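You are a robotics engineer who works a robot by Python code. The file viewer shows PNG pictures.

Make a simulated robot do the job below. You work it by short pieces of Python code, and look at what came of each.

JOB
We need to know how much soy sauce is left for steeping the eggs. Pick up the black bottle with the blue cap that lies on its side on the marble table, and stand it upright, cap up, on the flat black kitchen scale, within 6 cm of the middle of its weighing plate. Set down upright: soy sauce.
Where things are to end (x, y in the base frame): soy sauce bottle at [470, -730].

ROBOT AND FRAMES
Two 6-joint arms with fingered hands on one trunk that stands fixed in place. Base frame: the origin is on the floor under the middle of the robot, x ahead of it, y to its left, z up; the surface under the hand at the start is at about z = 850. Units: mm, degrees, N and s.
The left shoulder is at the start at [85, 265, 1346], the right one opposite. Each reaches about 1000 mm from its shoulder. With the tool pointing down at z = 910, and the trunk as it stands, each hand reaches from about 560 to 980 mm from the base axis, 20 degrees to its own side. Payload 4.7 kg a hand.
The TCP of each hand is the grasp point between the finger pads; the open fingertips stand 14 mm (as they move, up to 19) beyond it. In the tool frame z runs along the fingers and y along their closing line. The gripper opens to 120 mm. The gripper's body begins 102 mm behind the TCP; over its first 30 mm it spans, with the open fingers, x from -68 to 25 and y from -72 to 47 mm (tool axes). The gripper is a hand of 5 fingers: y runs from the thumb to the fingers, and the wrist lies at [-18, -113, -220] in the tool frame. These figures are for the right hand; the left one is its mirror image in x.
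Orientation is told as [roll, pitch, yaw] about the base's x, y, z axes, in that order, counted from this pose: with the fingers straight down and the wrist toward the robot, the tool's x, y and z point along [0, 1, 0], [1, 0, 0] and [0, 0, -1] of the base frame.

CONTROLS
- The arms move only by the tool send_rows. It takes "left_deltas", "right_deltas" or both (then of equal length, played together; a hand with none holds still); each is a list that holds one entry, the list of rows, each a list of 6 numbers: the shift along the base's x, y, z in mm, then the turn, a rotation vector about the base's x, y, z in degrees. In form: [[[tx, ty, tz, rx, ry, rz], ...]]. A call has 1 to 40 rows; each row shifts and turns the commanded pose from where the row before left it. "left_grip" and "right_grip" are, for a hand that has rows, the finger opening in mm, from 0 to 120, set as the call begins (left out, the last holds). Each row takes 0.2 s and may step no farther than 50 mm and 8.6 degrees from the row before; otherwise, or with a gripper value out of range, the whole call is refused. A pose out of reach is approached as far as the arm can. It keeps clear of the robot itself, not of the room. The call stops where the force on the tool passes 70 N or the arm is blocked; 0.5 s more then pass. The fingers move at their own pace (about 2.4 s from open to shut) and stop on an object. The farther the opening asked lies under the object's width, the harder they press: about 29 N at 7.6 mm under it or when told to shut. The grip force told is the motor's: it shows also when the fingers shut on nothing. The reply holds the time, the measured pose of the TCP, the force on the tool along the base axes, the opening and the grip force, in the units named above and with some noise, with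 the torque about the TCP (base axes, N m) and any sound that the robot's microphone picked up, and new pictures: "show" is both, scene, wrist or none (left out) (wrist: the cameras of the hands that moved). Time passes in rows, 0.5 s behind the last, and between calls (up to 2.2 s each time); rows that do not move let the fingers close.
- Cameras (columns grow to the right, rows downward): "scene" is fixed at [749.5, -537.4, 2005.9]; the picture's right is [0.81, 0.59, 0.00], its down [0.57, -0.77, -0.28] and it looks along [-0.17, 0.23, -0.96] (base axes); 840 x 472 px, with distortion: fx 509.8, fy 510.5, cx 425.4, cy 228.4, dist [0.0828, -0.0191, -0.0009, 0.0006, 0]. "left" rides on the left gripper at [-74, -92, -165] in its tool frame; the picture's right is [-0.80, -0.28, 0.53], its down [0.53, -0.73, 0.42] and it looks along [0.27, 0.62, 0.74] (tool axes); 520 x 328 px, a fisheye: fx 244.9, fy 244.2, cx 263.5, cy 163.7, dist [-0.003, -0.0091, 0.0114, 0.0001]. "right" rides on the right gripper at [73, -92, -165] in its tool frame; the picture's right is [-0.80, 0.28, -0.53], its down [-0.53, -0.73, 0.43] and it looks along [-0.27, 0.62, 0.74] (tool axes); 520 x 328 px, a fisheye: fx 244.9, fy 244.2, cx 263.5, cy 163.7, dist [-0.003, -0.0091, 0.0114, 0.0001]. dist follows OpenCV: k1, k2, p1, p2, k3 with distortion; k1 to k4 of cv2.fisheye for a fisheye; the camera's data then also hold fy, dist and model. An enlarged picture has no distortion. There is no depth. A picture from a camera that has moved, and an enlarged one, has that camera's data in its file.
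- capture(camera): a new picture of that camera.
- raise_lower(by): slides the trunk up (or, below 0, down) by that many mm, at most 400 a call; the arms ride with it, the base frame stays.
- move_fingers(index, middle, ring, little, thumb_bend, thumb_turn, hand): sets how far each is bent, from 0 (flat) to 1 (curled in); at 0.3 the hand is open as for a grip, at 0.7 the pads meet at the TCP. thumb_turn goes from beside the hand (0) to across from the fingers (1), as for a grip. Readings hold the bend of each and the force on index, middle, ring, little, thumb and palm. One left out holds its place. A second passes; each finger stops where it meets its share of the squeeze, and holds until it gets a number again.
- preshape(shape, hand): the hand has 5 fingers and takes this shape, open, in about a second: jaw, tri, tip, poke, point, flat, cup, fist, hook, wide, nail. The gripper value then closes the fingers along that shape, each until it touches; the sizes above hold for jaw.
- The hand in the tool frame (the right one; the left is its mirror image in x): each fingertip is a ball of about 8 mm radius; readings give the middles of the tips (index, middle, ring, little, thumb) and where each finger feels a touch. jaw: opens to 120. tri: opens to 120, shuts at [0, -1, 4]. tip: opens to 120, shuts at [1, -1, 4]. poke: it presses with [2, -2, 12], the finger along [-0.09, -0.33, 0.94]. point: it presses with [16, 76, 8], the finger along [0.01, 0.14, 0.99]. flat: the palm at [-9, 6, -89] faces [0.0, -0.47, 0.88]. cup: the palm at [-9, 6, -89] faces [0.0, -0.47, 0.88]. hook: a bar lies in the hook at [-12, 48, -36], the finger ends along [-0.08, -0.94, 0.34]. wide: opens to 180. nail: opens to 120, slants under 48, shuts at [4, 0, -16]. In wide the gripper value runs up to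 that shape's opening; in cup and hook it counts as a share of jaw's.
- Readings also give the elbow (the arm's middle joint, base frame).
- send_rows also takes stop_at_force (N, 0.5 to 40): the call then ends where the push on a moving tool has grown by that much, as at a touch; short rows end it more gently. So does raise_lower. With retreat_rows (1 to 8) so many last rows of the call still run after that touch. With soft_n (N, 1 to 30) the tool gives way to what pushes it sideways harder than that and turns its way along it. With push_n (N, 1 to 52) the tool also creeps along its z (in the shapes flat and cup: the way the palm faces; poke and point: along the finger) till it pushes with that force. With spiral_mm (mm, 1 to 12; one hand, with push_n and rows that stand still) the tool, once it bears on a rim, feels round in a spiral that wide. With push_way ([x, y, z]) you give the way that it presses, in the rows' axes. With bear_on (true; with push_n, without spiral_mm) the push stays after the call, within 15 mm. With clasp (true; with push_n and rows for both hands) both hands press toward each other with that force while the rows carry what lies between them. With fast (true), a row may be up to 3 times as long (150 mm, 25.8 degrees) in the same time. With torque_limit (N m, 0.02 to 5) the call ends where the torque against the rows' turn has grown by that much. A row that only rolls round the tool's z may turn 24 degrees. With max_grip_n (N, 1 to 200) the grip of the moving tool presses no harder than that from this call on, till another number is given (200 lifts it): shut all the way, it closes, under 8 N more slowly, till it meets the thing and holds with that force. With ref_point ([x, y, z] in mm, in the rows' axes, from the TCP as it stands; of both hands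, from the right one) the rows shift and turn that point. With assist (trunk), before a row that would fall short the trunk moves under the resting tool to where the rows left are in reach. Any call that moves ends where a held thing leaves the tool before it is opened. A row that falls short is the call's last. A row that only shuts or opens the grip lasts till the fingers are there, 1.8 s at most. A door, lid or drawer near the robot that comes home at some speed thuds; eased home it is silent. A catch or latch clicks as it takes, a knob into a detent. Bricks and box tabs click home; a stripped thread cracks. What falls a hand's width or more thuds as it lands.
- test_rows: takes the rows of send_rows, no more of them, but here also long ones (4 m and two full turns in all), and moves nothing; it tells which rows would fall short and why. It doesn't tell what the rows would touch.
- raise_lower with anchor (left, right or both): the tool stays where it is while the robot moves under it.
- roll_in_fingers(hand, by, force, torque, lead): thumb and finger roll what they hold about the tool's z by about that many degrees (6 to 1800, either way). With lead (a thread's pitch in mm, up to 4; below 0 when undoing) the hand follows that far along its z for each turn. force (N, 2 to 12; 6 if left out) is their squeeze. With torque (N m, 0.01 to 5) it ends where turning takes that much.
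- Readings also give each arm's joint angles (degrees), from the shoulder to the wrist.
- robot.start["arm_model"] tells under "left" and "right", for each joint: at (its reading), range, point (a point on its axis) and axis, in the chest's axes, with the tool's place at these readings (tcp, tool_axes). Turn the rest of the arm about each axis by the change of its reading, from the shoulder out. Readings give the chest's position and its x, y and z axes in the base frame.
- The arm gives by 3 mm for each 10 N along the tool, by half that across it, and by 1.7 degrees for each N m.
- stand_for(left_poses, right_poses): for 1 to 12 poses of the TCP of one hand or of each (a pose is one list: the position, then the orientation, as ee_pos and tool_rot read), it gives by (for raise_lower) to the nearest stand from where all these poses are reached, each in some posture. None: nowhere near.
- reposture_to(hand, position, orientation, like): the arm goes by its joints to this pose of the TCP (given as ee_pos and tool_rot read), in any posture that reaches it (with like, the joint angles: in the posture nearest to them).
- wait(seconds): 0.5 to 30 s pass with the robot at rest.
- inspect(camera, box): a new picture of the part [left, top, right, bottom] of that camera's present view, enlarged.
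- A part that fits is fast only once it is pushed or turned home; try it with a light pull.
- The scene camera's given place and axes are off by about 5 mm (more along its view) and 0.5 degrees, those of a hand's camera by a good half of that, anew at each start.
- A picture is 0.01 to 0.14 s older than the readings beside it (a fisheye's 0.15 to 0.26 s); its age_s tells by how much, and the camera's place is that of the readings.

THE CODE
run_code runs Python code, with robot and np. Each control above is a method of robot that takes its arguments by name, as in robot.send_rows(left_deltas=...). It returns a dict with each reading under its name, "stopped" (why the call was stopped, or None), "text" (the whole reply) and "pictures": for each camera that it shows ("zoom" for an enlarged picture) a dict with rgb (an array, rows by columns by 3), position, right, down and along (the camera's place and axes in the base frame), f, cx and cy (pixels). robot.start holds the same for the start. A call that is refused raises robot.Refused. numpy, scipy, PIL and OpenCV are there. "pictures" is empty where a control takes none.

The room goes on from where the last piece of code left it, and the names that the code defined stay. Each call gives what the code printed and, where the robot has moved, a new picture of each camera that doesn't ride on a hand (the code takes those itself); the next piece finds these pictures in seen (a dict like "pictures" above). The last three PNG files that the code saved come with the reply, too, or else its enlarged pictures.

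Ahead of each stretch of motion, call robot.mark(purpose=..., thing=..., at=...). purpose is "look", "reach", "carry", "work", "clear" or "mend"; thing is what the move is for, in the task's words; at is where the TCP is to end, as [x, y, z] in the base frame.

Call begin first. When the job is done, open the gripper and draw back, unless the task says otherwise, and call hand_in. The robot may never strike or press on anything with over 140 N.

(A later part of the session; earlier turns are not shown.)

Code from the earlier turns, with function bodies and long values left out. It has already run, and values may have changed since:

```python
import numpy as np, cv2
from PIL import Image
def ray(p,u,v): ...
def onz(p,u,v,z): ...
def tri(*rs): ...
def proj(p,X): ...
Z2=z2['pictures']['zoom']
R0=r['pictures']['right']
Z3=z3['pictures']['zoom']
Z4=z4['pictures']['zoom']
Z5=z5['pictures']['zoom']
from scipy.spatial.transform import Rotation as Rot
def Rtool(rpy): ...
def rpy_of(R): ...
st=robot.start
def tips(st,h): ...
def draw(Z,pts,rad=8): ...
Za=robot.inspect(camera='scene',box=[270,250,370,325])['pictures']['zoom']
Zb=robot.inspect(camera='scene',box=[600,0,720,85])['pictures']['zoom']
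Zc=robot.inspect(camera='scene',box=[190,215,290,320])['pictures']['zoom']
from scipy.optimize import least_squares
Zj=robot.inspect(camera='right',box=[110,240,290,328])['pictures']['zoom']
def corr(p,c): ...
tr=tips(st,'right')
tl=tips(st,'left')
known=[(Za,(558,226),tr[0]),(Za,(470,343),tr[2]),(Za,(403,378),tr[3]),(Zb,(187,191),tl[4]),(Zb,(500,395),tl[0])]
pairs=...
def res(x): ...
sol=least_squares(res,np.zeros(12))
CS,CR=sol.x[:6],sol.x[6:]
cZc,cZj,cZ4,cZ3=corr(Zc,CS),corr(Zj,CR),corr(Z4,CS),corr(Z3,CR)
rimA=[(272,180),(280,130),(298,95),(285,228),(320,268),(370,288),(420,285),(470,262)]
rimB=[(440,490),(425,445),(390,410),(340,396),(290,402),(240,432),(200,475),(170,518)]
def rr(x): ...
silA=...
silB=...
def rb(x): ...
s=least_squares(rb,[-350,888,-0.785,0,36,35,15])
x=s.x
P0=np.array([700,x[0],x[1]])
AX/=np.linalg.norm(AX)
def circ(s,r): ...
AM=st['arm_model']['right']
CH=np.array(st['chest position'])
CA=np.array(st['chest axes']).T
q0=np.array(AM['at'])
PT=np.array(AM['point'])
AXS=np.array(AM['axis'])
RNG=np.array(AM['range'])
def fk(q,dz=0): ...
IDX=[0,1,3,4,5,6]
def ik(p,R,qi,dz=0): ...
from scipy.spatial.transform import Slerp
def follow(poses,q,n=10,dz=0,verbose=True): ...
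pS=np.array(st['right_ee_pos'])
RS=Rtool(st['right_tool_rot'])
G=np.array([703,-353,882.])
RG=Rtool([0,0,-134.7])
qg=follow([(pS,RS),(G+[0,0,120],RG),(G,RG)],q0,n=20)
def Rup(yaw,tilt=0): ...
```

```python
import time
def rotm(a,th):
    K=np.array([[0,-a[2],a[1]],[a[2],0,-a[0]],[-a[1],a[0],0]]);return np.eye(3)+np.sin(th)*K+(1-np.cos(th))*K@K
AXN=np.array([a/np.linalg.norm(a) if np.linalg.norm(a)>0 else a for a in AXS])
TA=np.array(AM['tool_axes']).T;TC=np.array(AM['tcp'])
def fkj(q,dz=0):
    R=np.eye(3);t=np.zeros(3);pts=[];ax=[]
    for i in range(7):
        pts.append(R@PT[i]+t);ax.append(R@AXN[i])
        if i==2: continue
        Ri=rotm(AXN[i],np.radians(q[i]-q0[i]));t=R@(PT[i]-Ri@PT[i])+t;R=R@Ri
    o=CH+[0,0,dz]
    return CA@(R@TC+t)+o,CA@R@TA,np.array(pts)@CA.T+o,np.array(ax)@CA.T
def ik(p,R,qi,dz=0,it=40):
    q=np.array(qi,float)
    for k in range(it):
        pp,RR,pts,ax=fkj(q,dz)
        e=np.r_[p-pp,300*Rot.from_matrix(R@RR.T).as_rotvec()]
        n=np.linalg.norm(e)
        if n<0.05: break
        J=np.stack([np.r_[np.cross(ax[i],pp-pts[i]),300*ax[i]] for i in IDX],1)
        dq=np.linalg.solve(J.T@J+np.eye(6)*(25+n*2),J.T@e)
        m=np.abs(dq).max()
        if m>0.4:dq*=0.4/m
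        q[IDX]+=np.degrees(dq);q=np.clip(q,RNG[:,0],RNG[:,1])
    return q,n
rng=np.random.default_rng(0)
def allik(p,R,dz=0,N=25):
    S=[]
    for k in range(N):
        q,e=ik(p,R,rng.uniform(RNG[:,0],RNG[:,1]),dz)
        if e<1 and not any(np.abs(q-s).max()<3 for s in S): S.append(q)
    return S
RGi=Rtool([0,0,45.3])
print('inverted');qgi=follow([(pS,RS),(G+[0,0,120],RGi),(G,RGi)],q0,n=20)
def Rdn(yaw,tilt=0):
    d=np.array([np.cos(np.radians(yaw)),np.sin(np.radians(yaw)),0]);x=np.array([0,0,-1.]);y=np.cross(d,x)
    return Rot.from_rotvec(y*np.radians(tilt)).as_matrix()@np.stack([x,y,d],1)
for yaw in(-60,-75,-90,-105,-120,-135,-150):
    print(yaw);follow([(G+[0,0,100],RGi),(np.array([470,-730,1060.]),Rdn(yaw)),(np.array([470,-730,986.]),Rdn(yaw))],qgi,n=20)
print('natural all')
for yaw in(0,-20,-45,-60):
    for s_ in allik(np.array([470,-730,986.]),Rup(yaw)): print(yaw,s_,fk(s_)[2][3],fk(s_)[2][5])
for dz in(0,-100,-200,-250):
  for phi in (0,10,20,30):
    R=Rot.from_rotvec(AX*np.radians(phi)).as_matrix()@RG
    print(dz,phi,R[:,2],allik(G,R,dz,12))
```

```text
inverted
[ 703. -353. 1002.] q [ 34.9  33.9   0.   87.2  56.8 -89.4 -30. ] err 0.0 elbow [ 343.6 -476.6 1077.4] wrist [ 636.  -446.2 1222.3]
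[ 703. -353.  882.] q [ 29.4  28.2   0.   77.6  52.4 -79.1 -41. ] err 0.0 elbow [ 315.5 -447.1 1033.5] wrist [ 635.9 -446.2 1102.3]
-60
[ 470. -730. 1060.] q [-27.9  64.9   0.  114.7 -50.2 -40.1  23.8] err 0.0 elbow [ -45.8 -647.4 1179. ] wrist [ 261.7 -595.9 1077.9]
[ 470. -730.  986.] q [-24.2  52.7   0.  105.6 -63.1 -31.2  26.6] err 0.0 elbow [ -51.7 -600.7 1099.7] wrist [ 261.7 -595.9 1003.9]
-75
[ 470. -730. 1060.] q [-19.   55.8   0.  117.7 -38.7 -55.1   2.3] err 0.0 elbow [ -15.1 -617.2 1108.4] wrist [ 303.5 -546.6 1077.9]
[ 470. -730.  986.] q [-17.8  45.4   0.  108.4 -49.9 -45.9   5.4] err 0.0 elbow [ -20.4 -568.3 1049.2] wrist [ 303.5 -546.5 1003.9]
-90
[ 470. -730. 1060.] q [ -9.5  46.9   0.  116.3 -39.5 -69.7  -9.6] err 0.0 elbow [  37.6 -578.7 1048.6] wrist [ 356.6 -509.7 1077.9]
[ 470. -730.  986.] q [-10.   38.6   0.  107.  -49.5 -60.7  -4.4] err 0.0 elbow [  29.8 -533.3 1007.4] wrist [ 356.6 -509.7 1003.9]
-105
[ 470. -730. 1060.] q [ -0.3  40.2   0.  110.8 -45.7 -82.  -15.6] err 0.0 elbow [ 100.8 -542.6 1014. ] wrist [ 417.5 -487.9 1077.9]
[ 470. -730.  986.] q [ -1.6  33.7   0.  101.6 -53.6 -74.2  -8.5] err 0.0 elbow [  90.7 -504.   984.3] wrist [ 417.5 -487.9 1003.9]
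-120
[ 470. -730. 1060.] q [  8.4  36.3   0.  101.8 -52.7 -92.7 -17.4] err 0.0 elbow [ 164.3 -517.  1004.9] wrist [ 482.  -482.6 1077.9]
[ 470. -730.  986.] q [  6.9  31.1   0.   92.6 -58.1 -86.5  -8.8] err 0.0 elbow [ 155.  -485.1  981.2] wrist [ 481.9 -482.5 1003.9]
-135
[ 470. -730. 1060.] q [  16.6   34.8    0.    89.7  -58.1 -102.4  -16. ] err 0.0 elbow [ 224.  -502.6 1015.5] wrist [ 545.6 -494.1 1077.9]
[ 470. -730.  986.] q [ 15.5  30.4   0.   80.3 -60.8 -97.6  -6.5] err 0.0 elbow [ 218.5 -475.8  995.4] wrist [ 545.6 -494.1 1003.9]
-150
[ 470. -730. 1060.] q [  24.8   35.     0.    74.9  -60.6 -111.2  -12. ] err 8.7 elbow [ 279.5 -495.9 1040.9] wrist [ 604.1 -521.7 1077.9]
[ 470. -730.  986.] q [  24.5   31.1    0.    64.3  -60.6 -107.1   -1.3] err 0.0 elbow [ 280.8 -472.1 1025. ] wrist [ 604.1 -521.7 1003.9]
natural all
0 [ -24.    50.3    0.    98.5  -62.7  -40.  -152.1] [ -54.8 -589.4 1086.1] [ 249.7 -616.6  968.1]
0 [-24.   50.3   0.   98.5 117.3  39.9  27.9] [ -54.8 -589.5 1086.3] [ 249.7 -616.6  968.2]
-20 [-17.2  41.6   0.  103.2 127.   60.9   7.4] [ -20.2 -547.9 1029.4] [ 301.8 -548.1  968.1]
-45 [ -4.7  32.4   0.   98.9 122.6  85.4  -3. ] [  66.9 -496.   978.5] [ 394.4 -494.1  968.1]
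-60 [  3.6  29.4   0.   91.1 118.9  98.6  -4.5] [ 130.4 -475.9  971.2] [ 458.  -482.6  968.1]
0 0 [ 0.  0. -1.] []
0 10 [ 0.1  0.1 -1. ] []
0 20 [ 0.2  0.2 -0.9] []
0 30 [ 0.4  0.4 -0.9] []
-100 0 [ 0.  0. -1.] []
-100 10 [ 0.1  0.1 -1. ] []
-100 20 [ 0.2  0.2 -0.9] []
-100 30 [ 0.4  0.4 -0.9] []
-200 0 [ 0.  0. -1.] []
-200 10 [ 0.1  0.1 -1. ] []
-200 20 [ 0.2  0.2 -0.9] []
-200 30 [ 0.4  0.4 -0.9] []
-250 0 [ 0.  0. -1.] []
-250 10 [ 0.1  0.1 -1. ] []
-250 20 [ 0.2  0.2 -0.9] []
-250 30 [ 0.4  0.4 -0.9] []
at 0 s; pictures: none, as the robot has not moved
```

```python
JUG=np.array([287,-552.]);JR=60;JZ=1004
def djug(X):
    h=np.hypot(X[0]-JUG[0],X[1]-JUG[1])-JR;v=X[2]-JZ
    d1=np.hypot(max(h,0),max(v,0))
    d2=np.hypot(max(np.hypot(X[0]-338,X[1]-625*-1)-22,0),max(X[2]-990,0))
    return min(d1,d2)
def clear(q,dz=0):
    p,R,pts,_=fkj(q,dz);out={}
    seg=lambda a,b:[a+(b-a)*t for t in np.linspace(0,1,12)]
    out['fore']=min(djug(X) for X in seg(pts[3],pts[4])+seg(pts[4],pts[5]))-48
    out['wrist']=min(djug(X) for X in seg(pts[5],pts[6])+seg(pts[6],p+R@[-18,-10,-90]))-58
    out['cam']=djug(p+R@[73,-92,-165])-35
    out['thumb']=min(djug(X) for X in seg(p+R@[0,-69,2],p+R@[5,-60,-110]))-20
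    return {k:round(v) for k,v in out.items()}
print(Rdn(-90,25))
for dz in(0,60,120):
  for th in(20,25,30):
    for yaw in(-75,-90,-105,-120,-135):
        q,e=ik(np.array([470,-730,983.]),Rdn(yaw,th),[-5,40,0,100,-50,-70,-5],dz)
        print(dz,th,yaw,q,round(e),fkj(q,dz)[2][3],fkj(q,dz)[2][5],clear(q,dz))
```

```text
[[-0.   1.   0. ]
 [ 0.4  0.  -0.9]
 [-0.9  0.  -0.4]]
0 20 -75 [-18.8  57.3   0.  114.6 -18.8 -51.7   4.9] 0 [ -11.2 -623.8 1117.3] [ 308.5 -565.3 1075.1] {'fore': 23, 'wrist': 1, 'cam': -35, 'thumb': 19}
0 20 -90 [-10.1  49.2   0.  113.9 -21.5 -69.2  -0.7] 0 [  34.9 -590.2 1061.7] [ 356.6 -529.1 1075.1] {'fore': 9, 'wrist': 11, 'cam': -4, 'thumb': 35}
0 20 -105 [ -1.5  42.7   0.  109.4 -28.  -83.4  -2.9] 0 [  92.4 -556.9 1025.9] [ 412.5 -506.6 1075.1] {'fore': -21, 'wrist': 42, 'cam': 47, 'thumb': 50}
0 20 -120 [  6.8  38.6   0.  101.4 -34.8 -94.8  -2.2] 0 [ 152.1 -531.2 1012.9] [ 472.3 -499.4 1075.1] {'fore': -36, 'wrist': 85, 'cam': 100, 'thumb': 58}
0 20 -135 [  14.6   36.6    0.    90.6  -39.7 -104.3    1.1] 0 [ 209.2 -515.2 1018.6] [ 531.9 -507.8 1075.1] {'fore': -33, 'wrist': 110, 'cam': 151, 'thumb': 58}
0 25 -75 [-19.1  60.9   0.  115.1 -11.8 -52.1   6.8] 0 [  -7.1 -637.9 1140.1] [ 310.8 -573.8 1092.3] {'fore': 40, 'wrist': 16, 'cam': -35, 'thumb': 26}
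0 25 -90 [-10.3  52.7   0.  114.8 -14.6 -70.3   2.1] 0 [  36.3 -606.4 1081.5] [ 356.6 -537.9 1092.3] {'fore': 28, 'wrist': 25, 'cam': -4, 'thumb': 38}
0 25 -105 [ -1.6  45.8   0.  110.6 -21.2 -85.    0.2] 0 [  91.6 -573.2 1041.8] [ 410.2 -515.1 1092.3] {'fore': -3, 'wrist': 51, 'cam': 47, 'thumb': 51}
0 25 -120 [  6.5  41.2   0.  103.2 -28.3 -96.5   0.9] 0 [ 149.5 -546.1 1024.9] [ 467.9 -507.  1092.3] {'fore': -23, 'wrist': 86, 'cam': 100, 'thumb': 58}
0 25 -135 [  14.2   38.8    0.    93.   -33.7 -105.8    4.1] 0 [ 204.8 -528.2 1027.2] [ 525.7 -514.  1092.3] {'fore': -24, 'wrist': 109, 'cam': 151, 'thumb': 58}
0 30 -75 [-19.5  64.7   0.  115.1  -4.9 -51.6   9. ] 0 [  -2.5 -650.8 1164.3] [ 313.4 -583.7 1108.6] {'fore': 57, 'wrist': 27, 'cam': -35, 'thumb': 35}
0 30 -90 [-10.6  56.3   0.  115.2  -7.8 -70.6   5.4] 0 [  37.4 -622.1 1103.4] [ 356.6 -548.2 1108.6] {'fore': 48, 'wrist': 38, 'cam': -4, 'thumb': 43}
0 30 -105 [ -1.9  49.1   0.  111.6 -14.2 -85.9   3.9] 0 [  90.  -589.9 1059.8] [ 407.6 -525.  1108.6] {'fore': 16, 'wrist': 59, 'cam': 47, 'thumb': 53}
0 30 -120 [  6.2  44.    0.  104.7 -21.5 -97.7   4.7] 0 [ 145.9 -561.8 1038.6] [ 462.7 -515.8 1108.6] {'fore': -8, 'wrist': 87, 'cam': 99, 'thumb': 58}
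0 30 -135 [  13.7   41.1    0.    95.1  -27.4 -107.     7.8] 0 [ 199.3 -542.  1037. ] [ 518.4 -521.3 1108.6] {'fore': -13, 'wrist': 109, 'cam': 150, 'thumb': 58}
60 20 -75 [-17.5  48.7   0.  107.2 -25.5 -44.5   3.4] 0 [ -14.6 -585.4 1126.3] [ 308.5 -565.3 1075.1] {'fore': 23, 'wrist': 1, 'cam': -35, 'thumb': 19}
60 20 -90 [-10.2  42.2   0.  106.5 -28.6 -61.5   0.4] 0 [  30.  -553.5 1084.6] [ 356.6 -529.1 1075.1] {'fore': 18, 'wrist': 11, 'cam': -4, 'thumb': 35}
60 20 -105 [ -2.3  37.1   0.  102.1 -34.1 -75.8   0.2] 0 [  85.7 -524.7 1058.7] [ 412.5 -506.6 1075.1] {'fore': 0, 'wrist': 42, 'cam': 47, 'thumb': 50}
60 20 -120 [  5.7  34.    0.   94.1 -39.2 -88.    2.5] 0 [ 145.4 -504.  1051.3] [ 472.3 -499.3 1075.1] {'fore': -11, 'wrist': 85, 'cam': 100, 'thumb': 58}
60 20 -135 [ 13.7  32.8   0.   83.1 -42.4 -98.3   7. ] 0 [ 204.9 -492.2 1060.5] [ 531.9 -507.8 1075.1] {'fore': -5, 'wrist': 110, 'cam': 151, 'thumb': 58}
60 25 -75 [-17.6  51.8   0.  108.2 -17.7 -45.4   3.3] 0 [ -11.8 -600.2 1143.6] [ 310.8 -573.8 1092.3] {'fore': 40, 'wrist': 16, 'cam': -35, 'thumb': 26}
60 25 -90 [-10.4  45.1   0.  107.8 -21.5 -62.8   1.7] 0 [  30.5 -569.4 1099.7] [ 356.6 -537.9 1092.3] {'fore': 34, 'wrist': 25, 'cam': -4, 'thumb': 38}
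60 25 -105 [ -2.6  39.7   0.  103.7 -27.4 -77.3   2.1] 0 [  84.1 -540.2 1070.9] [ 410.2 -515.1 1092.3] {'fore': 14, 'wrist': 51, 'cam': 47, 'thumb': 51}
60 25 -120 [  5.3  36.3   0.   96.3 -33.  -89.4   4.7] 0 [ 141.9 -518.  1060.5] [ 467.9 -507.  1092.3] {'fore': 1, 'wrist': 86, 'cam': 100, 'thumb': 58}
60 25 -135 [ 13.1  34.7   0.   85.9 -36.7 -99.5   9.3] 0 [ 199.1 -504.5 1066.7] [ 525.7 -514.  1092.3] {'fore': 5, 'wrist': 109, 'cam': 151, 'thumb': 58}
60 30 -75 [-17.8  55.    0.  108.7 -10.  -45.8   3.8] 0 [  -8.4 -614.4 1162.1] [ 313.4 -583.7 1108.6] {'fore': 57, 'wrist': 27, 'cam': -35, 'thumb': 35}
60 30 -90 [-10.6  48.3   0.  108.6 -14.5 -63.6   3.6] 0 [  31.1 -585.4 1116.7] [ 356.6 -548.2 1108.6] {'fore': 51, 'wrist': 38, 'cam': -4, 'thumb': 43}
60 30 -105 [ -2.9  42.6   0.  105.1 -20.6 -78.4   4.6] 0 [  82.2 -556.4 1085. ] [ 407.6 -525.  1108.6] {'fore': 29, 'wrist': 59, 'cam': 47, 'thumb': 53}
60 30 -120 [  4.8  38.8   0.   98.2 -26.6 -90.4   7.4] 0 [ 137.6 -533.  1071.2] [ 462.7 -515.8 1108.6] {'fore': 15, 'wrist': 87, 'cam': 99, 'thumb': 58}
60 30 -135 [  12.3   36.8    0.    88.5  -30.7 -100.4   12. ] 0 [ 192.5 -517.6 1074.1] [ 518.4 -521.3 1108.6] {'fore': 16, 'wrist': 109, 'cam': 150, 'thumb': 58}
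120 20 -75 [-15.9  41.9   0.   98.6 -33.9 -37.1   5.8] 0 [ -10.5 -549.8 1148.7] [ 308.5 -565.3 1075.1] {'fore': 23, 'wrist': 1, 'cam': -35, 'thumb': 19}
120 20 -90 [ -9.6  36.4   0.   97.8 -36.2 -53.8   4. ] 0 [  31.7 -520.4 1117.2] [ 356.6 -529.1 1075.1] {'fore': 24, 'wrist': 11, 'cam': -4, 'thumb': 35}
120 20 -105 [ -2.2  32.4   0.   93.3 -40.3 -68.5   5.2] 0 [  85.8 -495.7 1098.6] [ 412.5 -506.6 1075.1] {'fore': 21, 'wrist': 42, 'cam': 47, 'thumb': 50}
120 20 -120 [  5.6  30.1   0.   85.3 -43.7 -81.3   8.5] 0 [ 145.8 -479.2 1095.7] [ 472.3 -499.3 1075.1] {'fore': 18, 'wrist': 85, 'cam': 100, 'thumb': 58}
120 20 -135 [ 14.   29.4   0.   73.8 -45.1 -92.2  13.8] 0 [ 208.  -470.4 1108.1] [ 531.9 -507.8 1075.1] {'fore': 26, 'wrist': 110, 'cam': 151, 'thumb': 58}
120 25 -75 [-16.   44.5   0.   99.9 -24.6 -38.1   3.4] 0 [  -9.3 -564.  1161.8] [ 310.8 -573.8 1092.3] {'fore': 40, 'wrist': 16, 'cam': -35, 'thumb': 26}
120 25 -90 [ -9.8  39.    0.   99.5 -28.6 -55.    3.7] 0 [  30.9 -535.1 1128.7] [ 356.6 -537.9 1092.3] {'fore': 41, 'wrist': 25, 'cam': -4, 'thumb': 38}
120 25 -105 [ -2.7  34.6   0.   95.4 -33.5 -69.7   5.8] 0 [  82.9 -509.9 1107.9] [ 410.2 -515.1 1092.3] {'fore': 34, 'wrist': 51, 'cam': 47, 'thumb': 51}
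120 25 -120 [  5.   32.    0.   87.9 -37.6 -82.3   9.6] 0 [ 140.6 -492.  1102.5] [ 467.9 -507.  1092.3] {'fore': 29, 'wrist': 86, 'cam': 100, 'thumb': 58}
120 25 -135 [ 13.   31.1   0.   77.2 -39.6 -92.9  15.2] 0 [ 200.1 -481.8 1112.1] [ 525.7 -514.  1092.3] {'fore': 35, 'wrist': 109, 'cam': 151, 'thumb': 58}
120 30 -75 [-16.1  47.2   0.  100.8 -15.8 -38.9   1.7] 0 [  -7.2 -578.2 1176.1] [ 313.4 -583.7 1108.6] {'fore': 57, 'wrist': 27, 'cam': -35, 'thumb': 35}
120 30 -90 [-10.1  41.6   0.  100.7 -21.1 -55.9   4.1] 0 [  30.6 -550.5 1141.8] [ 356.6 -548.2 1108.6] {'fore': 57, 'wrist': 38, 'cam': -4, 'thumb': 43}
120 30 -105 [ -3.1  37.1   0.   97.2 -26.7 -70.6   7.1] 0 [  80.  -524.9 1118.7] [ 407.6 -525.  1108.6] {'fore': 48, 'wrist': 59, 'cam': 47, 'thumb': 53}
120 30 -120 [  4.3  34.2   0.   90.3 -31.4 -83.   11.3] 0 [ 135.2 -505.8 1110.5] [ 462.7 -515.8 1108.6] {'fore': 40, 'wrist': 87, 'cam': 99, 'thumb': 58}
120 30 -135 [ 12.   32.9   0.   80.3 -34.  -93.4  17. ] 0 [ 191.9 -494.  1117.1] [ 518.4 -521.3 1108.6] {'fore': 44, 'wrist': 109, 'cam': 150, 'thumb': 58}
at 0 s; pictures: none, as the robot has not moved
```

```python
def clear(q,dz=0):
    p,R,pts,_=fkj(q,dz);out={}
    seg=lambda a,b:[a+(b-a)*t for t in np.linspace(0,1,12)]
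    out['fore']=min(djug(X) for X in seg(pts[3],pts[4])+seg(pts[4],pts[5]))-48
    out['wrist']=min(djug(X) for X in seg(pts[5],pts[6])+seg(pts[6],p+R@[-18,-10,-90]))-58
    out['cam']=djug(p+R@[73,-92,-165])-35
    out['thumb']=min(djug(X) for X in seg(p+R@[0,-69,2],p+R@[5,-60,-110]))-20
    out['fing']=min(djug(X) for X in seg(p+R@[7,70,2],p+R@[10,45,-90]))-15
    return {k:round(v) for k,v in out.items()}
for dz in(0,100):
  for th in(20,30):
    for yaw in(0,-10,-20,-30,-45):
        for q in allik(np.array([470,-730,983.]),Rdn(yaw,th),dz,10):
            print(dz,th,yaw,q,fkj(q,dz)[2][3],fkj(q,dz)[2][5],clear(q,dz))
def Rgr(th,phi=0):
    R=Rot.from_rotvec(RGi[:,1]*np.radians(th)).as_matrix()@RGi
    return Rot.from_rotvec(AX*np.radians(phi)).as_matrix()@R
print(Rgr(25),AX)
for dz in(0,100,120):
  for th in(25,30):
    q,e=ik(np.array([700,-350,889.]),Rgr(th),qgi,dz);print(dz,th,q,e,fkj(q,dz)[2][3],fkj(q,dz)[2][5])
```

```text
0 20 0 [-16.8  70.9   0.   66.6 -18.   63.9  -4.7] [  22.1 -669.5 1202.4] [ 269.1 -843.4 1075.1] {'fore': 176, 'wrist': 54, 'cam': 146, 'thumb': 127, 'fing': 39}
0 20 -10 [-24.   72.6   0.   77.1  -8.4  47.4  -8.3] [  -7.4 -671.5 1222. ] [ 252.5 -806.8 1075.1] {'fore': 150, 'wrist': 43, 'cam': 118, 'thumb': 108, 'fing': 35}
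0 20 -20 [-29.   73.7   0.   86.4   4.1  32.1 -16.3] [ -26.2 -671.8 1236.4] [ 242.5 -767.8 1075.2] {'fore': 124, 'wrist': 33, 'cam': 90, 'thumb': 87, 'fing': 37}
0 20 -30 [ -31.7   73.7    0.    94.4 -153.7  -18.5  144.6] [ -37.4 -670.4 1240.9] [ 239.3 -727.8 1075.1] {'fore': 93, 'wrist': 22, 'cam': 61, 'thumb': 67, 'fing': 46}
0 20 -30 [-31.7  73.7   0.   94.5  26.4  18.5 -35.4] [ -37.4 -670.4 1241.1] [ 239.4 -727.8 1075.1] {'fore': 93, 'wrist': 22, 'cam': 61, 'thumb': 67, 'fing': 46}
0 20 -45 [ -31.3   71.1    0.   104.4  118.4   13.9 -125.3] [ -44.1 -664.1 1224.1] [ 247.8 -668.1 1075.1] {'fore': 47, 'wrist': 6, 'cam': 17, 'thumb': 39, 'fing': 66}
0 20 -45 [-31.3  71.1   0.  104.4 -61.5 -13.9  54.6] [ -44.2 -664.  1223.9] [ 247.8 -668.1 1075.1] {'fore': 47, 'wrist': 6, 'cam': 17, 'thumb': 39, 'fing': 66}
0 30 0 [ -16.2   74.1    0.    68.6  154.6  -62.6 -171.9] [  30.4 -677.1 1224. ] [ 288.2 -843.4 1108.6] {'fore': 186, 'wrist': 64, 'cam': 146, 'thumb': 133, 'fing': 48}
0 30 0 [-16.2  74.1   0.   68.7 -25.4  62.5   8.1] [  30.4 -677.1 1224.1] [ 288.2 -843.4 1108.6] {'fore': 186, 'wrist': 64, 'cam': 146, 'thumb': 133, 'fing': 48}
0 30 -10 [-23.5  76.4   0.   78.4 -17.1  46.2   7.3] [   4.1 -679.8 1246.8] [ 271.2 -810.1 1108.6] {'fore': 163, 'wrist': 54, 'cam': 119, 'thumb': 115, 'fing': 45}
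0 30 -20 [-28.9  78.2   0.   87.1  -7.4  30.4   3.6] [ -11.9 -681.1 1265.5] [ 260.4 -774.3 1108.6] {'fore': 140, 'wrist': 46, 'cam': 90, 'thumb': 96, 'fing': 48}
0 30 -30 [-32.   79.1   0.   94.8   8.6  15.5  -7.5] [ -20.7 -681.1 1275.4] [ 255.8 -737.2 1108.6] {'fore': 117, 'wrist': 39, 'cam': 61, 'thumb': 78, 'fing': 56}
0 30 -45 [-32.1  77.6   0.  104.4 -38.   -9.3  43.9] [ -26.2 -678.4 1266. ] [ 261.3 -681.5 1108.6] {'fore': 79, 'wrist': 28, 'cam': 18, 'thumb': 53, 'fing': 74}
0 30 -45 [ -32.1   77.6    0.   104.4  141.8    9.3 -135.9] [ -26.1 -678.4 1266.1] [ 261.2 -681.6 1108.6] {'fore': 79, 'wrist': 28, 'cam': 18, 'thumb': 53, 'fing': 74}
100 20 0 [ -6.7  59.2   0.   49.8 -30.4  73.   -8.9] [  62.8 -633.9 1220. ] [ 269.1 -843.4 1075.1] {'fore': 172, 'wrist': 54, 'cam': 146, 'thumb': 127, 'fing': 39}
100 20 -10 [-14.3  59.6   0.   62.8 -23.3  55.7  -8.1] [  18.4 -634.3 1226.4] [ 252.5 -806.8 1075.1] {'fore': 150, 'wrist': 43, 'cam': 118, 'thumb': 108, 'fing': 35}
100 20 -10 [-14.3  59.6   0.   62.7 156.7 -55.8 171.9] [  18.4 -634.3 1226.4] [ 252.5 -806.8 1075.1] {'fore': 150, 'wrist': 43, 'cam': 118, 'thumb': 108, 'fing': 35}
100 20 -20 [-19.5  59.3   0.   73.1 163.3 -39.5 170.2] [ -11.9 -631.5 1230.5] [ 242.4 -767.8 1075.1] {'fore': 124, 'wrist': 33, 'cam': 90, 'thumb': 87, 'fing': 37}
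100 20 -20 [-19.5  59.3   0.   73.1 -16.7  39.4  -9.7] [ -11.9 -631.5 1230.5] [ 242.5 -767.8 1075.1] {'fore': 124, 'wrist': 33, 'cam': 90, 'thumb': 87, 'fing': 37}
100 20 -30 [-22.5  58.3   0.   81.7  -8.3  24.  -15.1] [ -31.6 -625.9 1228.8] [ 239.4 -727.7 1075.1] {'fore': 93, 'wrist': 22, 'cam': 61, 'thumb': 67, 'fing': 46}
100 20 -45 [ -23.7   55.     0.    91.8 -119.2   -5.8   97.6] [ -44.6 -611.6 1212. ] [ 247.8 -668.1 1075.1] {'fore': 47, 'wrist': 6, 'cam': 17, 'thumb': 39, 'fing': 66}
100 20 -45 [-23.7  55.    0.   91.8  60.7   5.8 -82.3] [ -44.5 -611.7 1212.1] [ 247.8 -668.2 1075.1] {'fore': 47, 'wrist': 6, 'cam': 17, 'thumb': 39, 'fing': 66}
100 30 0 [ -7.1  62.    0.   54.5 -37.7  69.9   3.7] [  62.4 -644.2 1238. ] [ 288.2 -843.4 1108.6] {'fore': 184, 'wrist': 64, 'cam': 146, 'thumb': 133, 'fing': 48}
100 30 -10 [-14.2  62.7   0.   65.9 -32.3  53.4   7.1] [  23.3 -645.8 1246.3] [ 271.2 -810.1 1108.6] {'fore': 163, 'wrist': 54, 'cam': 119, 'thumb': 115, 'fing': 45}
100 30 -20 [ -19.2   62.9    0.    75.4  151.3  -37.6 -170.4] [  -4.1 -644.9 1252.5] [ 260.4 -774.4 1108.6] {'fore': 140, 'wrist': 46, 'cam': 90, 'thumb': 96, 'fing': 48}
100 30 -20 [-19.2  62.9   0.   75.4 -28.7  37.5   9.7] [  -4.1 -644.9 1252.5] [ 260.4 -774.3 1108.6] {'fore': 140, 'wrist': 46, 'cam': 90, 'thumb': 96, 'fing': 48}
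100 30 -30 [-22.3  62.3   0.   83.5 -27.8  22.2  13.1] [ -22.3 -641.5 1253.2] [ 255.8 -737.3 1108.6] {'fore': 117, 'wrist': 39, 'cam': 61, 'thumb': 78, 'fing': 56}
100 30 -45 [-23.6  59.8   0.   93.3  65.4  -2.7 -76.2] [ -34.7 -631.5 1240.1] [ 261.3 -681.6 1108.6] {'fore': 79, 'wrist': 28, 'cam': 18, 'thumb': 53, 'fing': 74}
100 30 -45 [ -23.6   59.8    0.    93.3 -113.8    2.6  102.9] [ -34.8 -631.4 1239.9] [ 261.2 -681.6 1108.6] {'fore': 79, 'wrist': 28, 'cam': 18, 'thumb': 53, 'fing': 74}
[[-0.6  0.7 -0.3]
 [ 0.6  0.7  0.3]
 [ 0.4 -0.  -0.9]] [ 0.7 -0.7 -0. ]
0 25 [ 39.9  30.6   0.   50.4  70.5 -87.4 -44.3] 0.02036680807320971 [ 375.7 -448.3 1089.7] [ 697.9 -507.5 1081.1]
0 30 [ 43.   30.7   0.   41.8  73.  -89.  -46.9] 0.0010038424791652307 [ 392.7 -443.4 1106.5] [ 709.5 -519.  1070.8]
100 25 [ 46.3  26.8   0.   20.9  70.1 -77.1 -65.5] 0.01930834737987327 [ 413.1 -411.9 1212. ] [ 697.9 -507.5 1081.1]
100 30 [ 51.1  26.9   0.    8.7  72.2 -78.8 -70.2] 25.04327886818235 [ 435.7 -404.  1241.1] [ 697.7 -512.7 1076.9]
120 25 [ 49.4  26.1   0.   10.7  70.9 -74.2 -72.2] 12.416265598912673 [ 428.9 -401.3 1248.4] [ 692.7 -504.8 1083.9]
120 30 [ 40.2  26.5   0.   31.7  71.3 -79.7 -58.3] 22.955905463726072 [ 381.3 -420.4 1198. ] [ 678.8 -504.  1088.7]
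at 0 s; pictures: none, as the robot has not moved
```

```python
def mkrows(fn,n,ease=True):
    ts=np.linspace(0,1,n+1)
    if ease: ts=0.25*ts+0.75*(0.5-0.5*np.cos(np.pi*ts))
    P=[fn(t) for t in ts];rows=[]
    for (pa,Ra),(pb,Rb) in zip(P[:-1],P[1:]):
        rows.append([float(v) for v in np.r_[pb-pa,Rot.from_matrix(Rb@Ra.T).as_rotvec(degrees=True)]])
    return rows,P
def bez(pts,t):
    pts=[np.array(p,float) for p in pts]
    while len(pts)>1: pts=[a+(b-a)*t for a,b in zip(pts[:-1],pts[1:])]
    return pts[0]
def slerp(Ra,Rb,t): return Rot.from_rotvec(Rot.from_matrix(Rb@Ra.T).as_rotvec()*t).as_matrix()@Ra
def stat(rows):
    a=np.array(rows);return len(rows),np.linalg.norm(a[:,:3],axis=1).max(),np.linalg.norm(a[:,3:],axis=1).max()
def show(o,h='right'):
    print({k:v for k,v in o.items() if k.startswith(h) or k in('t','stopped','chest position','sound','trunk travel left (down, up)')})
TH=27;RGR=Rgr(TH)
GP=P0+5*AX;GP[2]=890
PRE=GP-RGR[:,2]*95
rows,PP=mkrows(lambda t:(bez([pS,pS+[120,50,0],PRE-RGR[:,2]*70,PRE],t),slerp(RS,RGR,min(1,t*1.05))),14)
print(stat(rows),GP,PRE)
tst=robot.test_rows(right_deltas=[rows]);print(tst['text'])
```

```text
(14, np.float64(40.804300136435046), np.float64(5.560959351667469)) [ 703.6 -353.4  890. ] [ 734.2 -383.8  974.6]
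every row is in reach
right fingertips at the last pose, as now bent (base frame): [[773.0, -330.0, 976.0], [785.0, -343.0, 966.0], [800.0, -356.0, 961.0], [817.0, -376.0, 973.0], [681.0, -433.0, 973.0]]
at 0 s; pictures: scene
```

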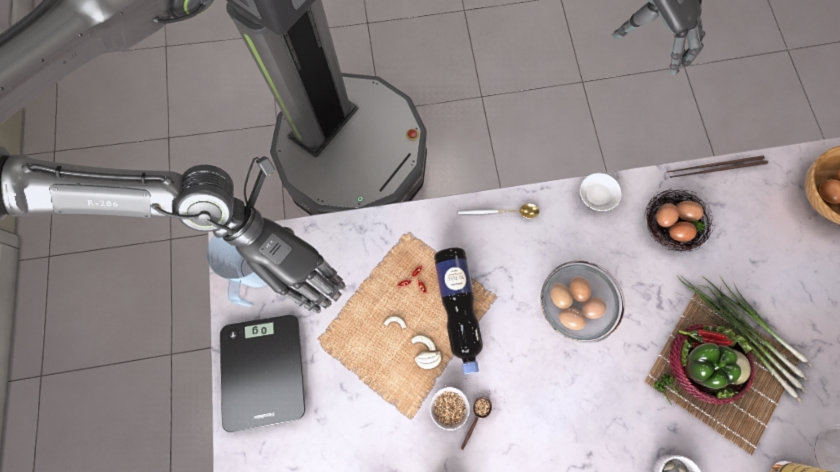

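```python
def clear2(q,dz=0):
    c=clear(q,dz);p,R,pts,_=fkj(q,dz)
    c['elbow']=round(min(djug(pts[2]+(pts[3]-pts[2])*t) for t in np.linspace(0,1,10))-70);return c
q=q0.copy()
for p_,R_ in PP+[(GP,RGR)]:
    q,e=ik(p_,R_,q);print(p_,q,round(e),fkj(q)[2][3],clear2(q))
```

```text
[ 456.4 -497.  1088.5] [-13.5  98.3   0.  132.4  57.2 -48.9  54.7] 0 [  81.3 -690.9 1396.6] {'fore': 257, 'wrist': 145, 'cam': 231, 'thumb': 79, 'fing': 190, 'elbow': 334}
[ 466.3 -492.9 1088.4] [ -8.1  92.2   0.  131.   60.9 -54.7  47.7] 0 [  83.7 -694.5 1353.2] {'fore': 258, 'wrist': 151, 'cam': 233, 'thumb': 85, 'fing': 199, 'elbow': 308}
[ 483.5 -486.2 1087.7] [ -1.6  84.7   0.  128.3  64.5 -61.8  39.8] 0 [  97.7 -692.3 1300.2] {'fore': 252, 'wrist': 161, 'cam': 238, 'thumb': 96, 'fing': 216, 'elbow': 267}
[ 507.8 -477.2 1085.8] [  5.3  76.8   0.  124.1  67.2 -68.9  31.7] 0 [ 124.9 -681.3 1246.3] {'fore': 216, 'wrist': 177, 'cam': 245, 'thumb': 114, 'fing': 240, 'elbow': 213}
[ 538.6 -466.4 1081.9] [ 12.1  68.8   0.  118.3  68.9 -75.5  23.5] 0 [ 162.5 -661.  1198.4] {'fore': 169, 'wrist': 199, 'cam': 254, 'thumb': 139, 'fing': 271, 'elbow': 151}
[ 574.2 -454.5 1075.6] [ 18.5  61.3   0.  110.9  69.9 -80.9  15. ] 0 [ 205.7 -633.3 1161.2] {'fore': 119, 'wrist': 226, 'cam': 266, 'thumb': 169, 'fing': 306, 'elbow': 97}
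[ 612.  -442.1 1066.5] [ 24.5  54.6   0.  101.9  70.3 -84.8   6.2] 0 [ 249.6 -601.5 1137. ] {'fore': 85, 'wrist': 255, 'cam': 281, 'thumb': 203, 'fing': 342, 'elbow': 63}
[ 648.8 -430.  1055. ] [ 30.   49.1   0.   91.8  70.7 -87.5  -2.9] 0 [ 290.8 -569.6 1125.3] {'fore': 73, 'wrist': 283, 'cam': 297, 'thumb': 238, 'fing': 377, 'elbow': 51}
[ 681.1 -418.7 1041.5] [ 35.1  44.7   0.   81.   71.1 -89.2 -12. ] 0 [ 327.4 -540.1 1124. ] {'fore': 72, 'wrist': 309, 'cam': 314, 'thumb': 271, 'fing': 408, 'elbow': 50}
[ 706.5 -408.8 1027. ] [ 39.7  41.3   0.   69.9  71.7 -90.5 -20.9] 0 [ 358.6 -514.6 1130.1] {'fore': 80, 'wrist': 331, 'cam': 327, 'thumb': 297, 'fing': 432, 'elbow': 58}
[ 723.6 -400.4 1012.6] [ 43.8  38.8   0.   59.4  72.2 -91.5 -29.3] 0 [ 384.  -493.6 1140.5] {'fore': 99, 'wrist': 347, 'cam': 337, 'thumb': 317, 'fing': 448, 'elbow': 77}
[ 732.9 -393.8  999.3] [ 47.3  37.1   0.   50.   72.6 -92.5 -36.7] 0 [ 403.7 -477.1 1152.4] {'fore': 120, 'wrist': 358, 'cam': 342, 'thumb': 329, 'fing': 457, 'elbow': 98}
[ 736.  -388.9  988.1] [ 50.   35.9   0.   42.2  72.8 -93.3 -42.9] 0 [ 417.9 -465.  1163.5] {'fore': 139, 'wrist': 363, 'cam': 343, 'thumb': 335, 'fing': 461, 'elbow': 117}
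[ 735.6 -385.6  979.7] [ 50.8  35.3   0.   39.1  72.8 -93.3 -45.5] 0 [ 422.6 -459.5 1166. ] {'fore': 145, 'wrist': 363, 'cam': 341, 'thumb': 336, 'fing': 461, 'elbow': 123}
[ 734.2 -383.8  974.6] [ 50.3  35.    0.   39.5  72.8 -93.  -45.5] 0 [ 420.9 -458.9 1162.2] {'fore': 141, 'wrist': 360, 'cam': 338, 'thumb': 336, 'fing': 460, 'elbow': 119}
[ 703.6 -353.4  890. ] [ 41.9  30.8   0.   45.3  71.6 -88.  -46.2] 0 [ 386.7 -446.2 1101.2] {'fore': 81, 'wrist': 310, 'cam': 292, 'thumb': 317, 'fing': 440, 'elbow': 59}
at 0 s; pictures: none, as the robot has not moved
```

```python
robot.mark(purpose='reach',thing='soy sauce bottle',at=[float(v) for v in GP])
o=robot.send_rows(right_deltas=[rows],right_grip=106,show='wrist');show(o)
CP,CRm=PRE.copy(),RGR.copy()
R1=robot.capture(camera='right')['pictures']['right'];cR1=corr(R1,CR)
def overlay(Z,sc=1):
    im=cv2.resize(Z['rgb'],None,fx=sc,fy=sc,interpolation=cv2.INTER_CUBIC)
    for s_,r_ in[(-105,30),(-75,35.7),(0,35.7),(35,29.5),(100,35),(160,15)]:
        cv2.polylines(im,[(((proj(Z,circ(s_,r_))+.5)*sc-.5)*16).astype(np.int32)],True,(255,255,0),1,cv2.LINE_AA,4)
    return im
Image.fromarray(overlay(cR1,2)).save('a.png')
Zs=robot.inspect(camera='scene',box=[360,220,560,420])['pictures']['zoom']
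Image.fromarray(draw(corr(Zs,CS),tips(o,'right'))).save('b.png')
```

```text
{'stopped': None, 't': 4.1, 'right_ee_pos': [730.9, -383.3, 975.3], 'right_tool_rot': [27.0, 0.0, 45.1], 'right_ft_force': [0.1, 0.5, 0.3], 'right_wrist_torque': [-0.03, -0.05, -0.01], 'right_gripper_width': 106.8, 'right_grasp_force': 0.1, 'right_shape': 'jaw', 'right_bend': [0.34, 0.35, 0.35, 0.36, 0.35, 0.98], 'right_finger forces': [0.0, 0.0, 0.0, 0.0, 0.0, 0.0], 'right_fingertips': [[7.2, 62.4, 4.5], [-13.2, 61.2, 4.5], [-33.1, 62.3, -0.3], [-51.2, 61.1, -19.3], [0.3, -63.3, 2.6]], 'right_joint angles': [48.0, 35.8, 0.0, 45.1, 74.0, -93.7, -42.3], 'right_elbow': [411.3, -466.2, 1149.2], "right joints allow a turn about the tool's z of": [100.0, -10.0], 'trunk travel left (down, up)': [-816.0, 124.0], 'chest position': [7.5, -1.2, 1339.1]}
at 4 s; pictures: scene, a.png, b.png
```

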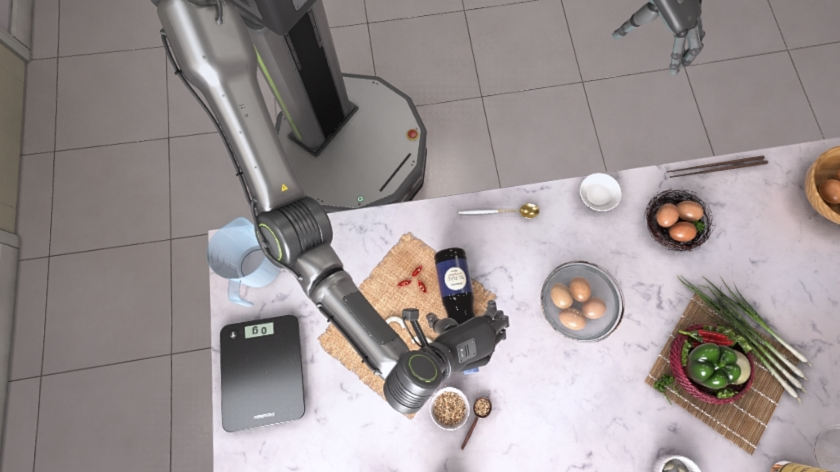

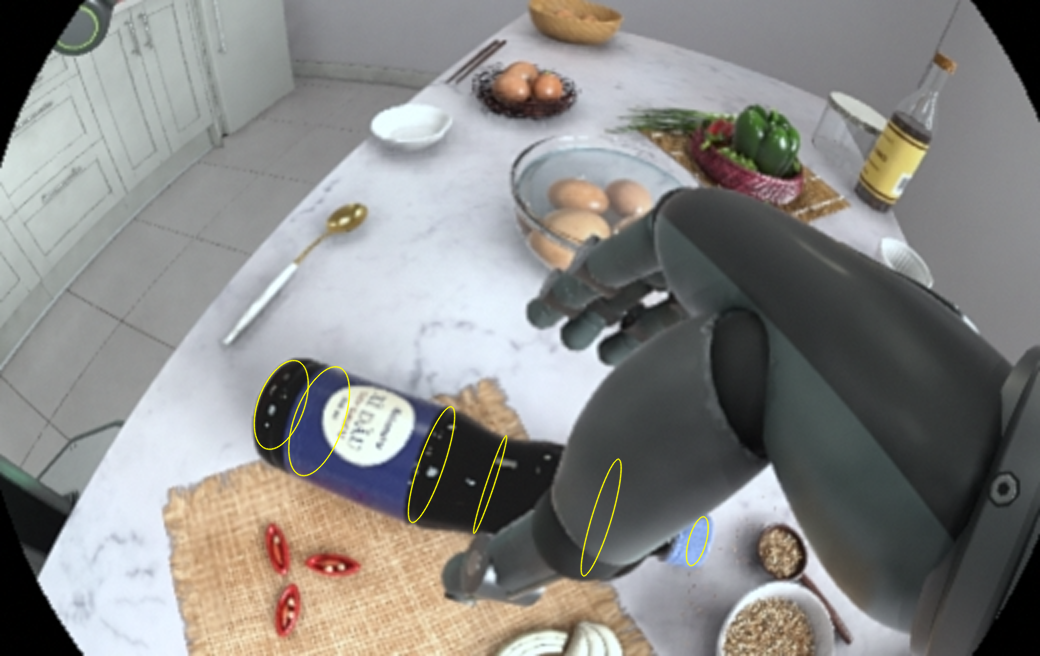

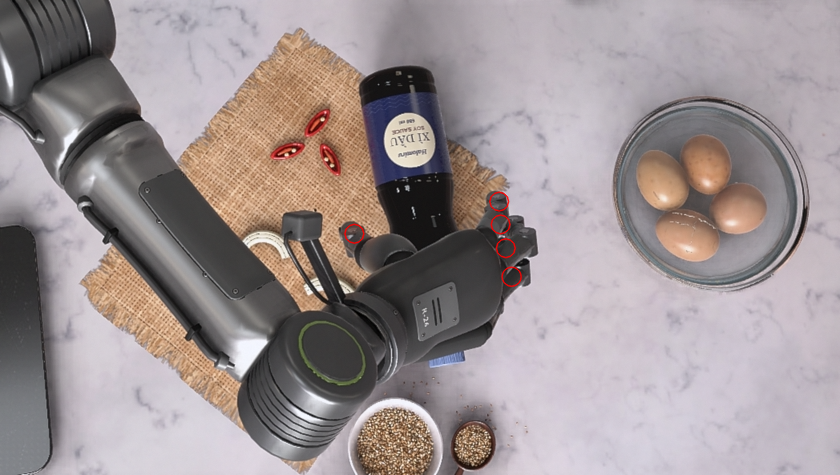

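```python
h=lambda u,v:((u+.5)/2-.5,(v+.5)/2-.5)
for qa,qb,qc in[((278,103),(166,366),(277,548)),((237,142),(211,402),(288,610)),((295,153),(217,354),(333,565)),((405,126),(218,221),(369,425))]:
    print(tri(ray(cZ4,*qa),ray(cZ3,*qb),ray(cR1,*h(*qc))), tri(ray(cZ3,*qb),ray(cR1,*h(*qc))))
Z6=robot.inspect(camera='right',box=[110,160,290,290])['pictures']['zoom'];cZ6=corr(Z6,CR)
Image.fromarray(overlay(cZ6,2)).save('a.png')
print(o['text'])
```

```text
(array([ 588. , -350.1,  857.3]), [np.float64(0.5410728513250361), np.float64(1.390431894485032), np.float64(1.869727932989816)]) (array([ 588.1, -350.4,  857.3]), [np.float64(1.6243611177116055), np.float64(1.6243611177116632)])
(array([ 581.5, -389.5,  857.4]), [np.float64(0.990768099972561), np.float64(1.6988569178607773), np.float64(2.5465648883954826)]) (array([ 581.8, -389.9,  857. ]), [np.float64(2.101940392397367), np.float64(2.1019403923973883)])
(array([ 619.1, -372. ,  857.5]), [np.float64(1.1067889104964856), np.float64(1.7500835141539735), np.float64(2.5096205878988935)]) (array([ 619.6, -372.3,  856.8]), [np.float64(2.0713344483439977), np.float64(2.071334448344192)])
(array([ 674.2, -324.3,  920.5]), [np.float64(1.1793051593056059), np.float64(1.2620433642122277), np.float64(2.0705768770830675)]) (array([ 674.6, -324.7,  920.2]), [np.float64(1.5988429472800256), np.float64(1.5988429472799823)])
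t: 4.1
left_ee_pos: [729.2, 266.0, 1088.0]
left_tool_rot: [0.1, 0.2, 0.0]
left_ft_force: [-0.3, 0.0, -1.3]
left_wrist_torque: [0.0, 0.0, -0.01]
left_gripper_width: 119.6
left_grasp_force: 0.1
left_shape: jaw
left_bend: [0.3, 0.3, 0.3, 0.3, 0.3, 0.97]
left_finger forces: [0.0, 0.0, 0.1, 0.1, 0.0, 0.0]
left_fingertips: [[-6.5, 68.3, 4.0], [13.4, 68.3, 4.9], [33.1, 68.9, 0.1], [51.4, 67.0, -22.0], [0.2, -68.9, 2.8]]
left_joint angles: [43.0, 18.4, 0.0, 103.1, 15.5, -107.0, 15.1]
left_elbow: [401.0, 358.9, 1069.0]
right_ee_pos: [730.9, -383.3, 975.3]
right_tool_rot: [27.0, 0.0, 45.1]
right_ft_force: [0.1, 0.5, 0.3]
right_wrist_torque: [-0.03, -0.05, -0.01]
right_gripper_width: 106.8
right_grasp_force: 0.1
right_shape: jaw
right_bend: [0.34, 0.35, 0.35, 0.36, 0.35, 0.98]
right_finger forces: [0.0, 0.0, 0.0, 0.0, 0.0, 0.0]
right_fingertips: [[7.2, 62.4, 4.5], [-13.2, 61.2, 4.5], [-33.1, 62.3, -0.3], [-51.2, 61.1, -19.3], [0.3, -63.3, 2.6]]
right_joint angles: [48.0, 35.8, 0.0, 45.1, 74.0, -93.7, -42.3]
right_elbow: [411.3, -466.2, 1149.2]
right joints allow a turn about the tool's z of: [100.0, -10.0]
trunk travel left (down, up): [-816.0, 124.0]
chest position: [7.5, -1.2, 1339.1]
chest axes: [[1.0, 0.0, -0.0051], [0.0, 1.0, 0.0008], [0.0051, -0.0008, 1.0]]
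at 4 s; pictures: a.png
```

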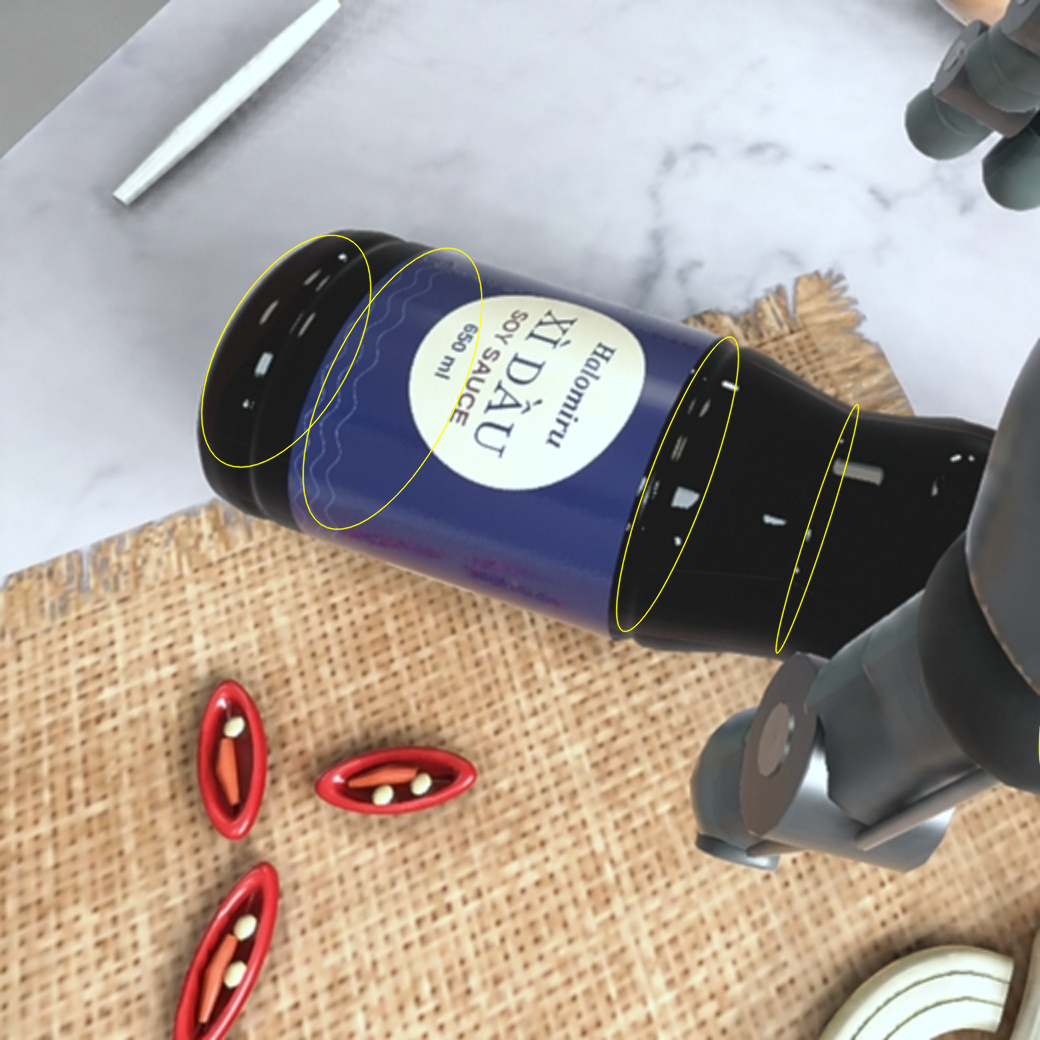

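```python
GP=P0+0*AX+[0.5,-0.5,0];GP[2]=885.5
robot.mark(purpose='reach',thing='soy sauce bottle',at=[float(v) for v in GP])
rows,PP=mkrows(lambda t:(CP+(GP-CP)*t,CRm),7);print(stat(rows))
o=robot.send_rows(right_deltas=[rows]);show(o)
CP=GP.copy()
if o['stopped'] is None and np.linalg.norm(o['right_ft_force'])<4 and np.linalg.norm(np.array(o['right_ee_pos'])-GP)<6:
    o=robot.send_rows(right_deltas=[[[0]*6]],right_grip=0);print(o['text'])
R2=robot.capture(camera='right')['pictures']['right'];cR2=corr(R2,CR)
Image.fromarray(overlay(cR2,2)).save('a.png')
Zs=robot.inspect(camera='scene',box=[380,230,540,390])['pictures']['zoom']
Image.fromarray(overlay(corr(Zs,CS))).save('b.png')
```

```text
(7, np.float64(20.457874956584227), np.float64(0.0))
{'stopped': None, 't': 5.9, 'right_ee_pos': [695.8, -352.4, 887.5], 'right_tool_rot': [27.0, 0.0, 45.1], 'right_ft_force': [0.0, 0.2, -0.2], 'right_wrist_torque': [-0.01, -0.02, 0.0], 'right_gripper_width': 106.8, 'right_grasp_force': 0.0, 'right_shape': 'jaw', 'right_bend': [0.34, 0.35, 0.35, 0.36, 0.35, 0.98], 'right_finger forces': [0.0, 0.0, 0.0, 0.0, 0.0, 0.1], 'right_fingertips': [[7.2, 62.4, 4.5], [-13.2, 61.2, 4.5], [-33.1, 62.3, -0.3], [-51.2, 61.1, -19.3], [0.3, -63.3, 2.6]], 'right_joint angles': [39.0, 31.2, 0.0, 51.3, 72.3, -88.3, -43.2], 'right_elbow': [371.0, -452.0, 1090.3], "right joints allow a turn about the tool's z of": [120.0, -20.0], 'trunk travel left (down, up)': [-816.0, 124.0], 'chest position': [7.4, -1.1, 1339.1]}
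t: 9.0
left_ee_pos: [729.5, 265.9, 1087.8]
left_tool_rot: [0.1, 0.2, 0.0]
left_ft_force: [-0.5, -0.1, 0.0]
left_mean force: [0.05, -0.03, 0.06]
left_wrist_torque: [-0.02, 0.0, -0.02]
left_gripper_width: 119.6
left_grasp_force: 0.0
left_shape: jaw
left_bend: [0.3, 0.3, 0.3, 0.3, 0.3, 0.97]
left_finger forces: [0.1, 0.1, 0.1, 0.1, 0.0, 0.0]
left_fingertips: [[-6.5, 68.3, 4.0], [13.4, 68.3, 4.9], [33.1, 68.9, 0.1], [51.4, 67.0, -22.0], [0.2, -68.9, 2.8]]
left_joint angles: [43.0, 18.4, 0.0, 103.0, 15.5, -107.0, 15.1]
left_elbow: [401.0, 358.9, 1069.0]
right_ee_pos: [696.3, -351.9, 887.3]
right_tool_rot: [27.0, 0.0, 45.1]
right_ft_force: [-0.8, -0.6, -1.0]
right_mean force: [0.05, 0.0, 0.08]
right_wrist_torque: [-0.03, 0.0, -0.02]
right_gripper_width: 61.8
right_grasp_force: 28.7
right_shape: jaw
right_bend: [0.44, 0.46, 0.49, 0.4, 0.54, 1.0]
right_finger forces: [14.2, 9.5, 1.5, 0.3, 25.8, 0.0]
right_fingertips: [[7.6, 46.9, 5.2], [-12.7, 44.6, 4.9], [-32.9, 40.3, 0.4], [-50.6, 56.3, -17.0], [1.4, -33.9, 3.2]]
right_touch: [[7.0, 41.9, 5.1], [-11.0, 38.4, 4.4], [-31.0, 33.9, -0.7], [-53.8, 36.3, -42.2], [0.9, -28.6, 1.9]]
right_joint angles: [39.1, 31.1, 0.0, 51.3, 72.2, -88.4, -43.1]
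right_elbow: [371.0, -452.0, 1090.3]
right joints allow a turn about the tool's z of: [120.0, -20.0]
trunk travel left (down, up): [-816.0, 124.0]
chest position: [7.7, -1.4, 1339.1]
chest axes: [[1.0, 0.0, -0.0052], [0.0, 1.0, 0.0009], [0.0052, -0.0009, 1.0]]
at 9 s; pictures: scene, a.png, b.png
```

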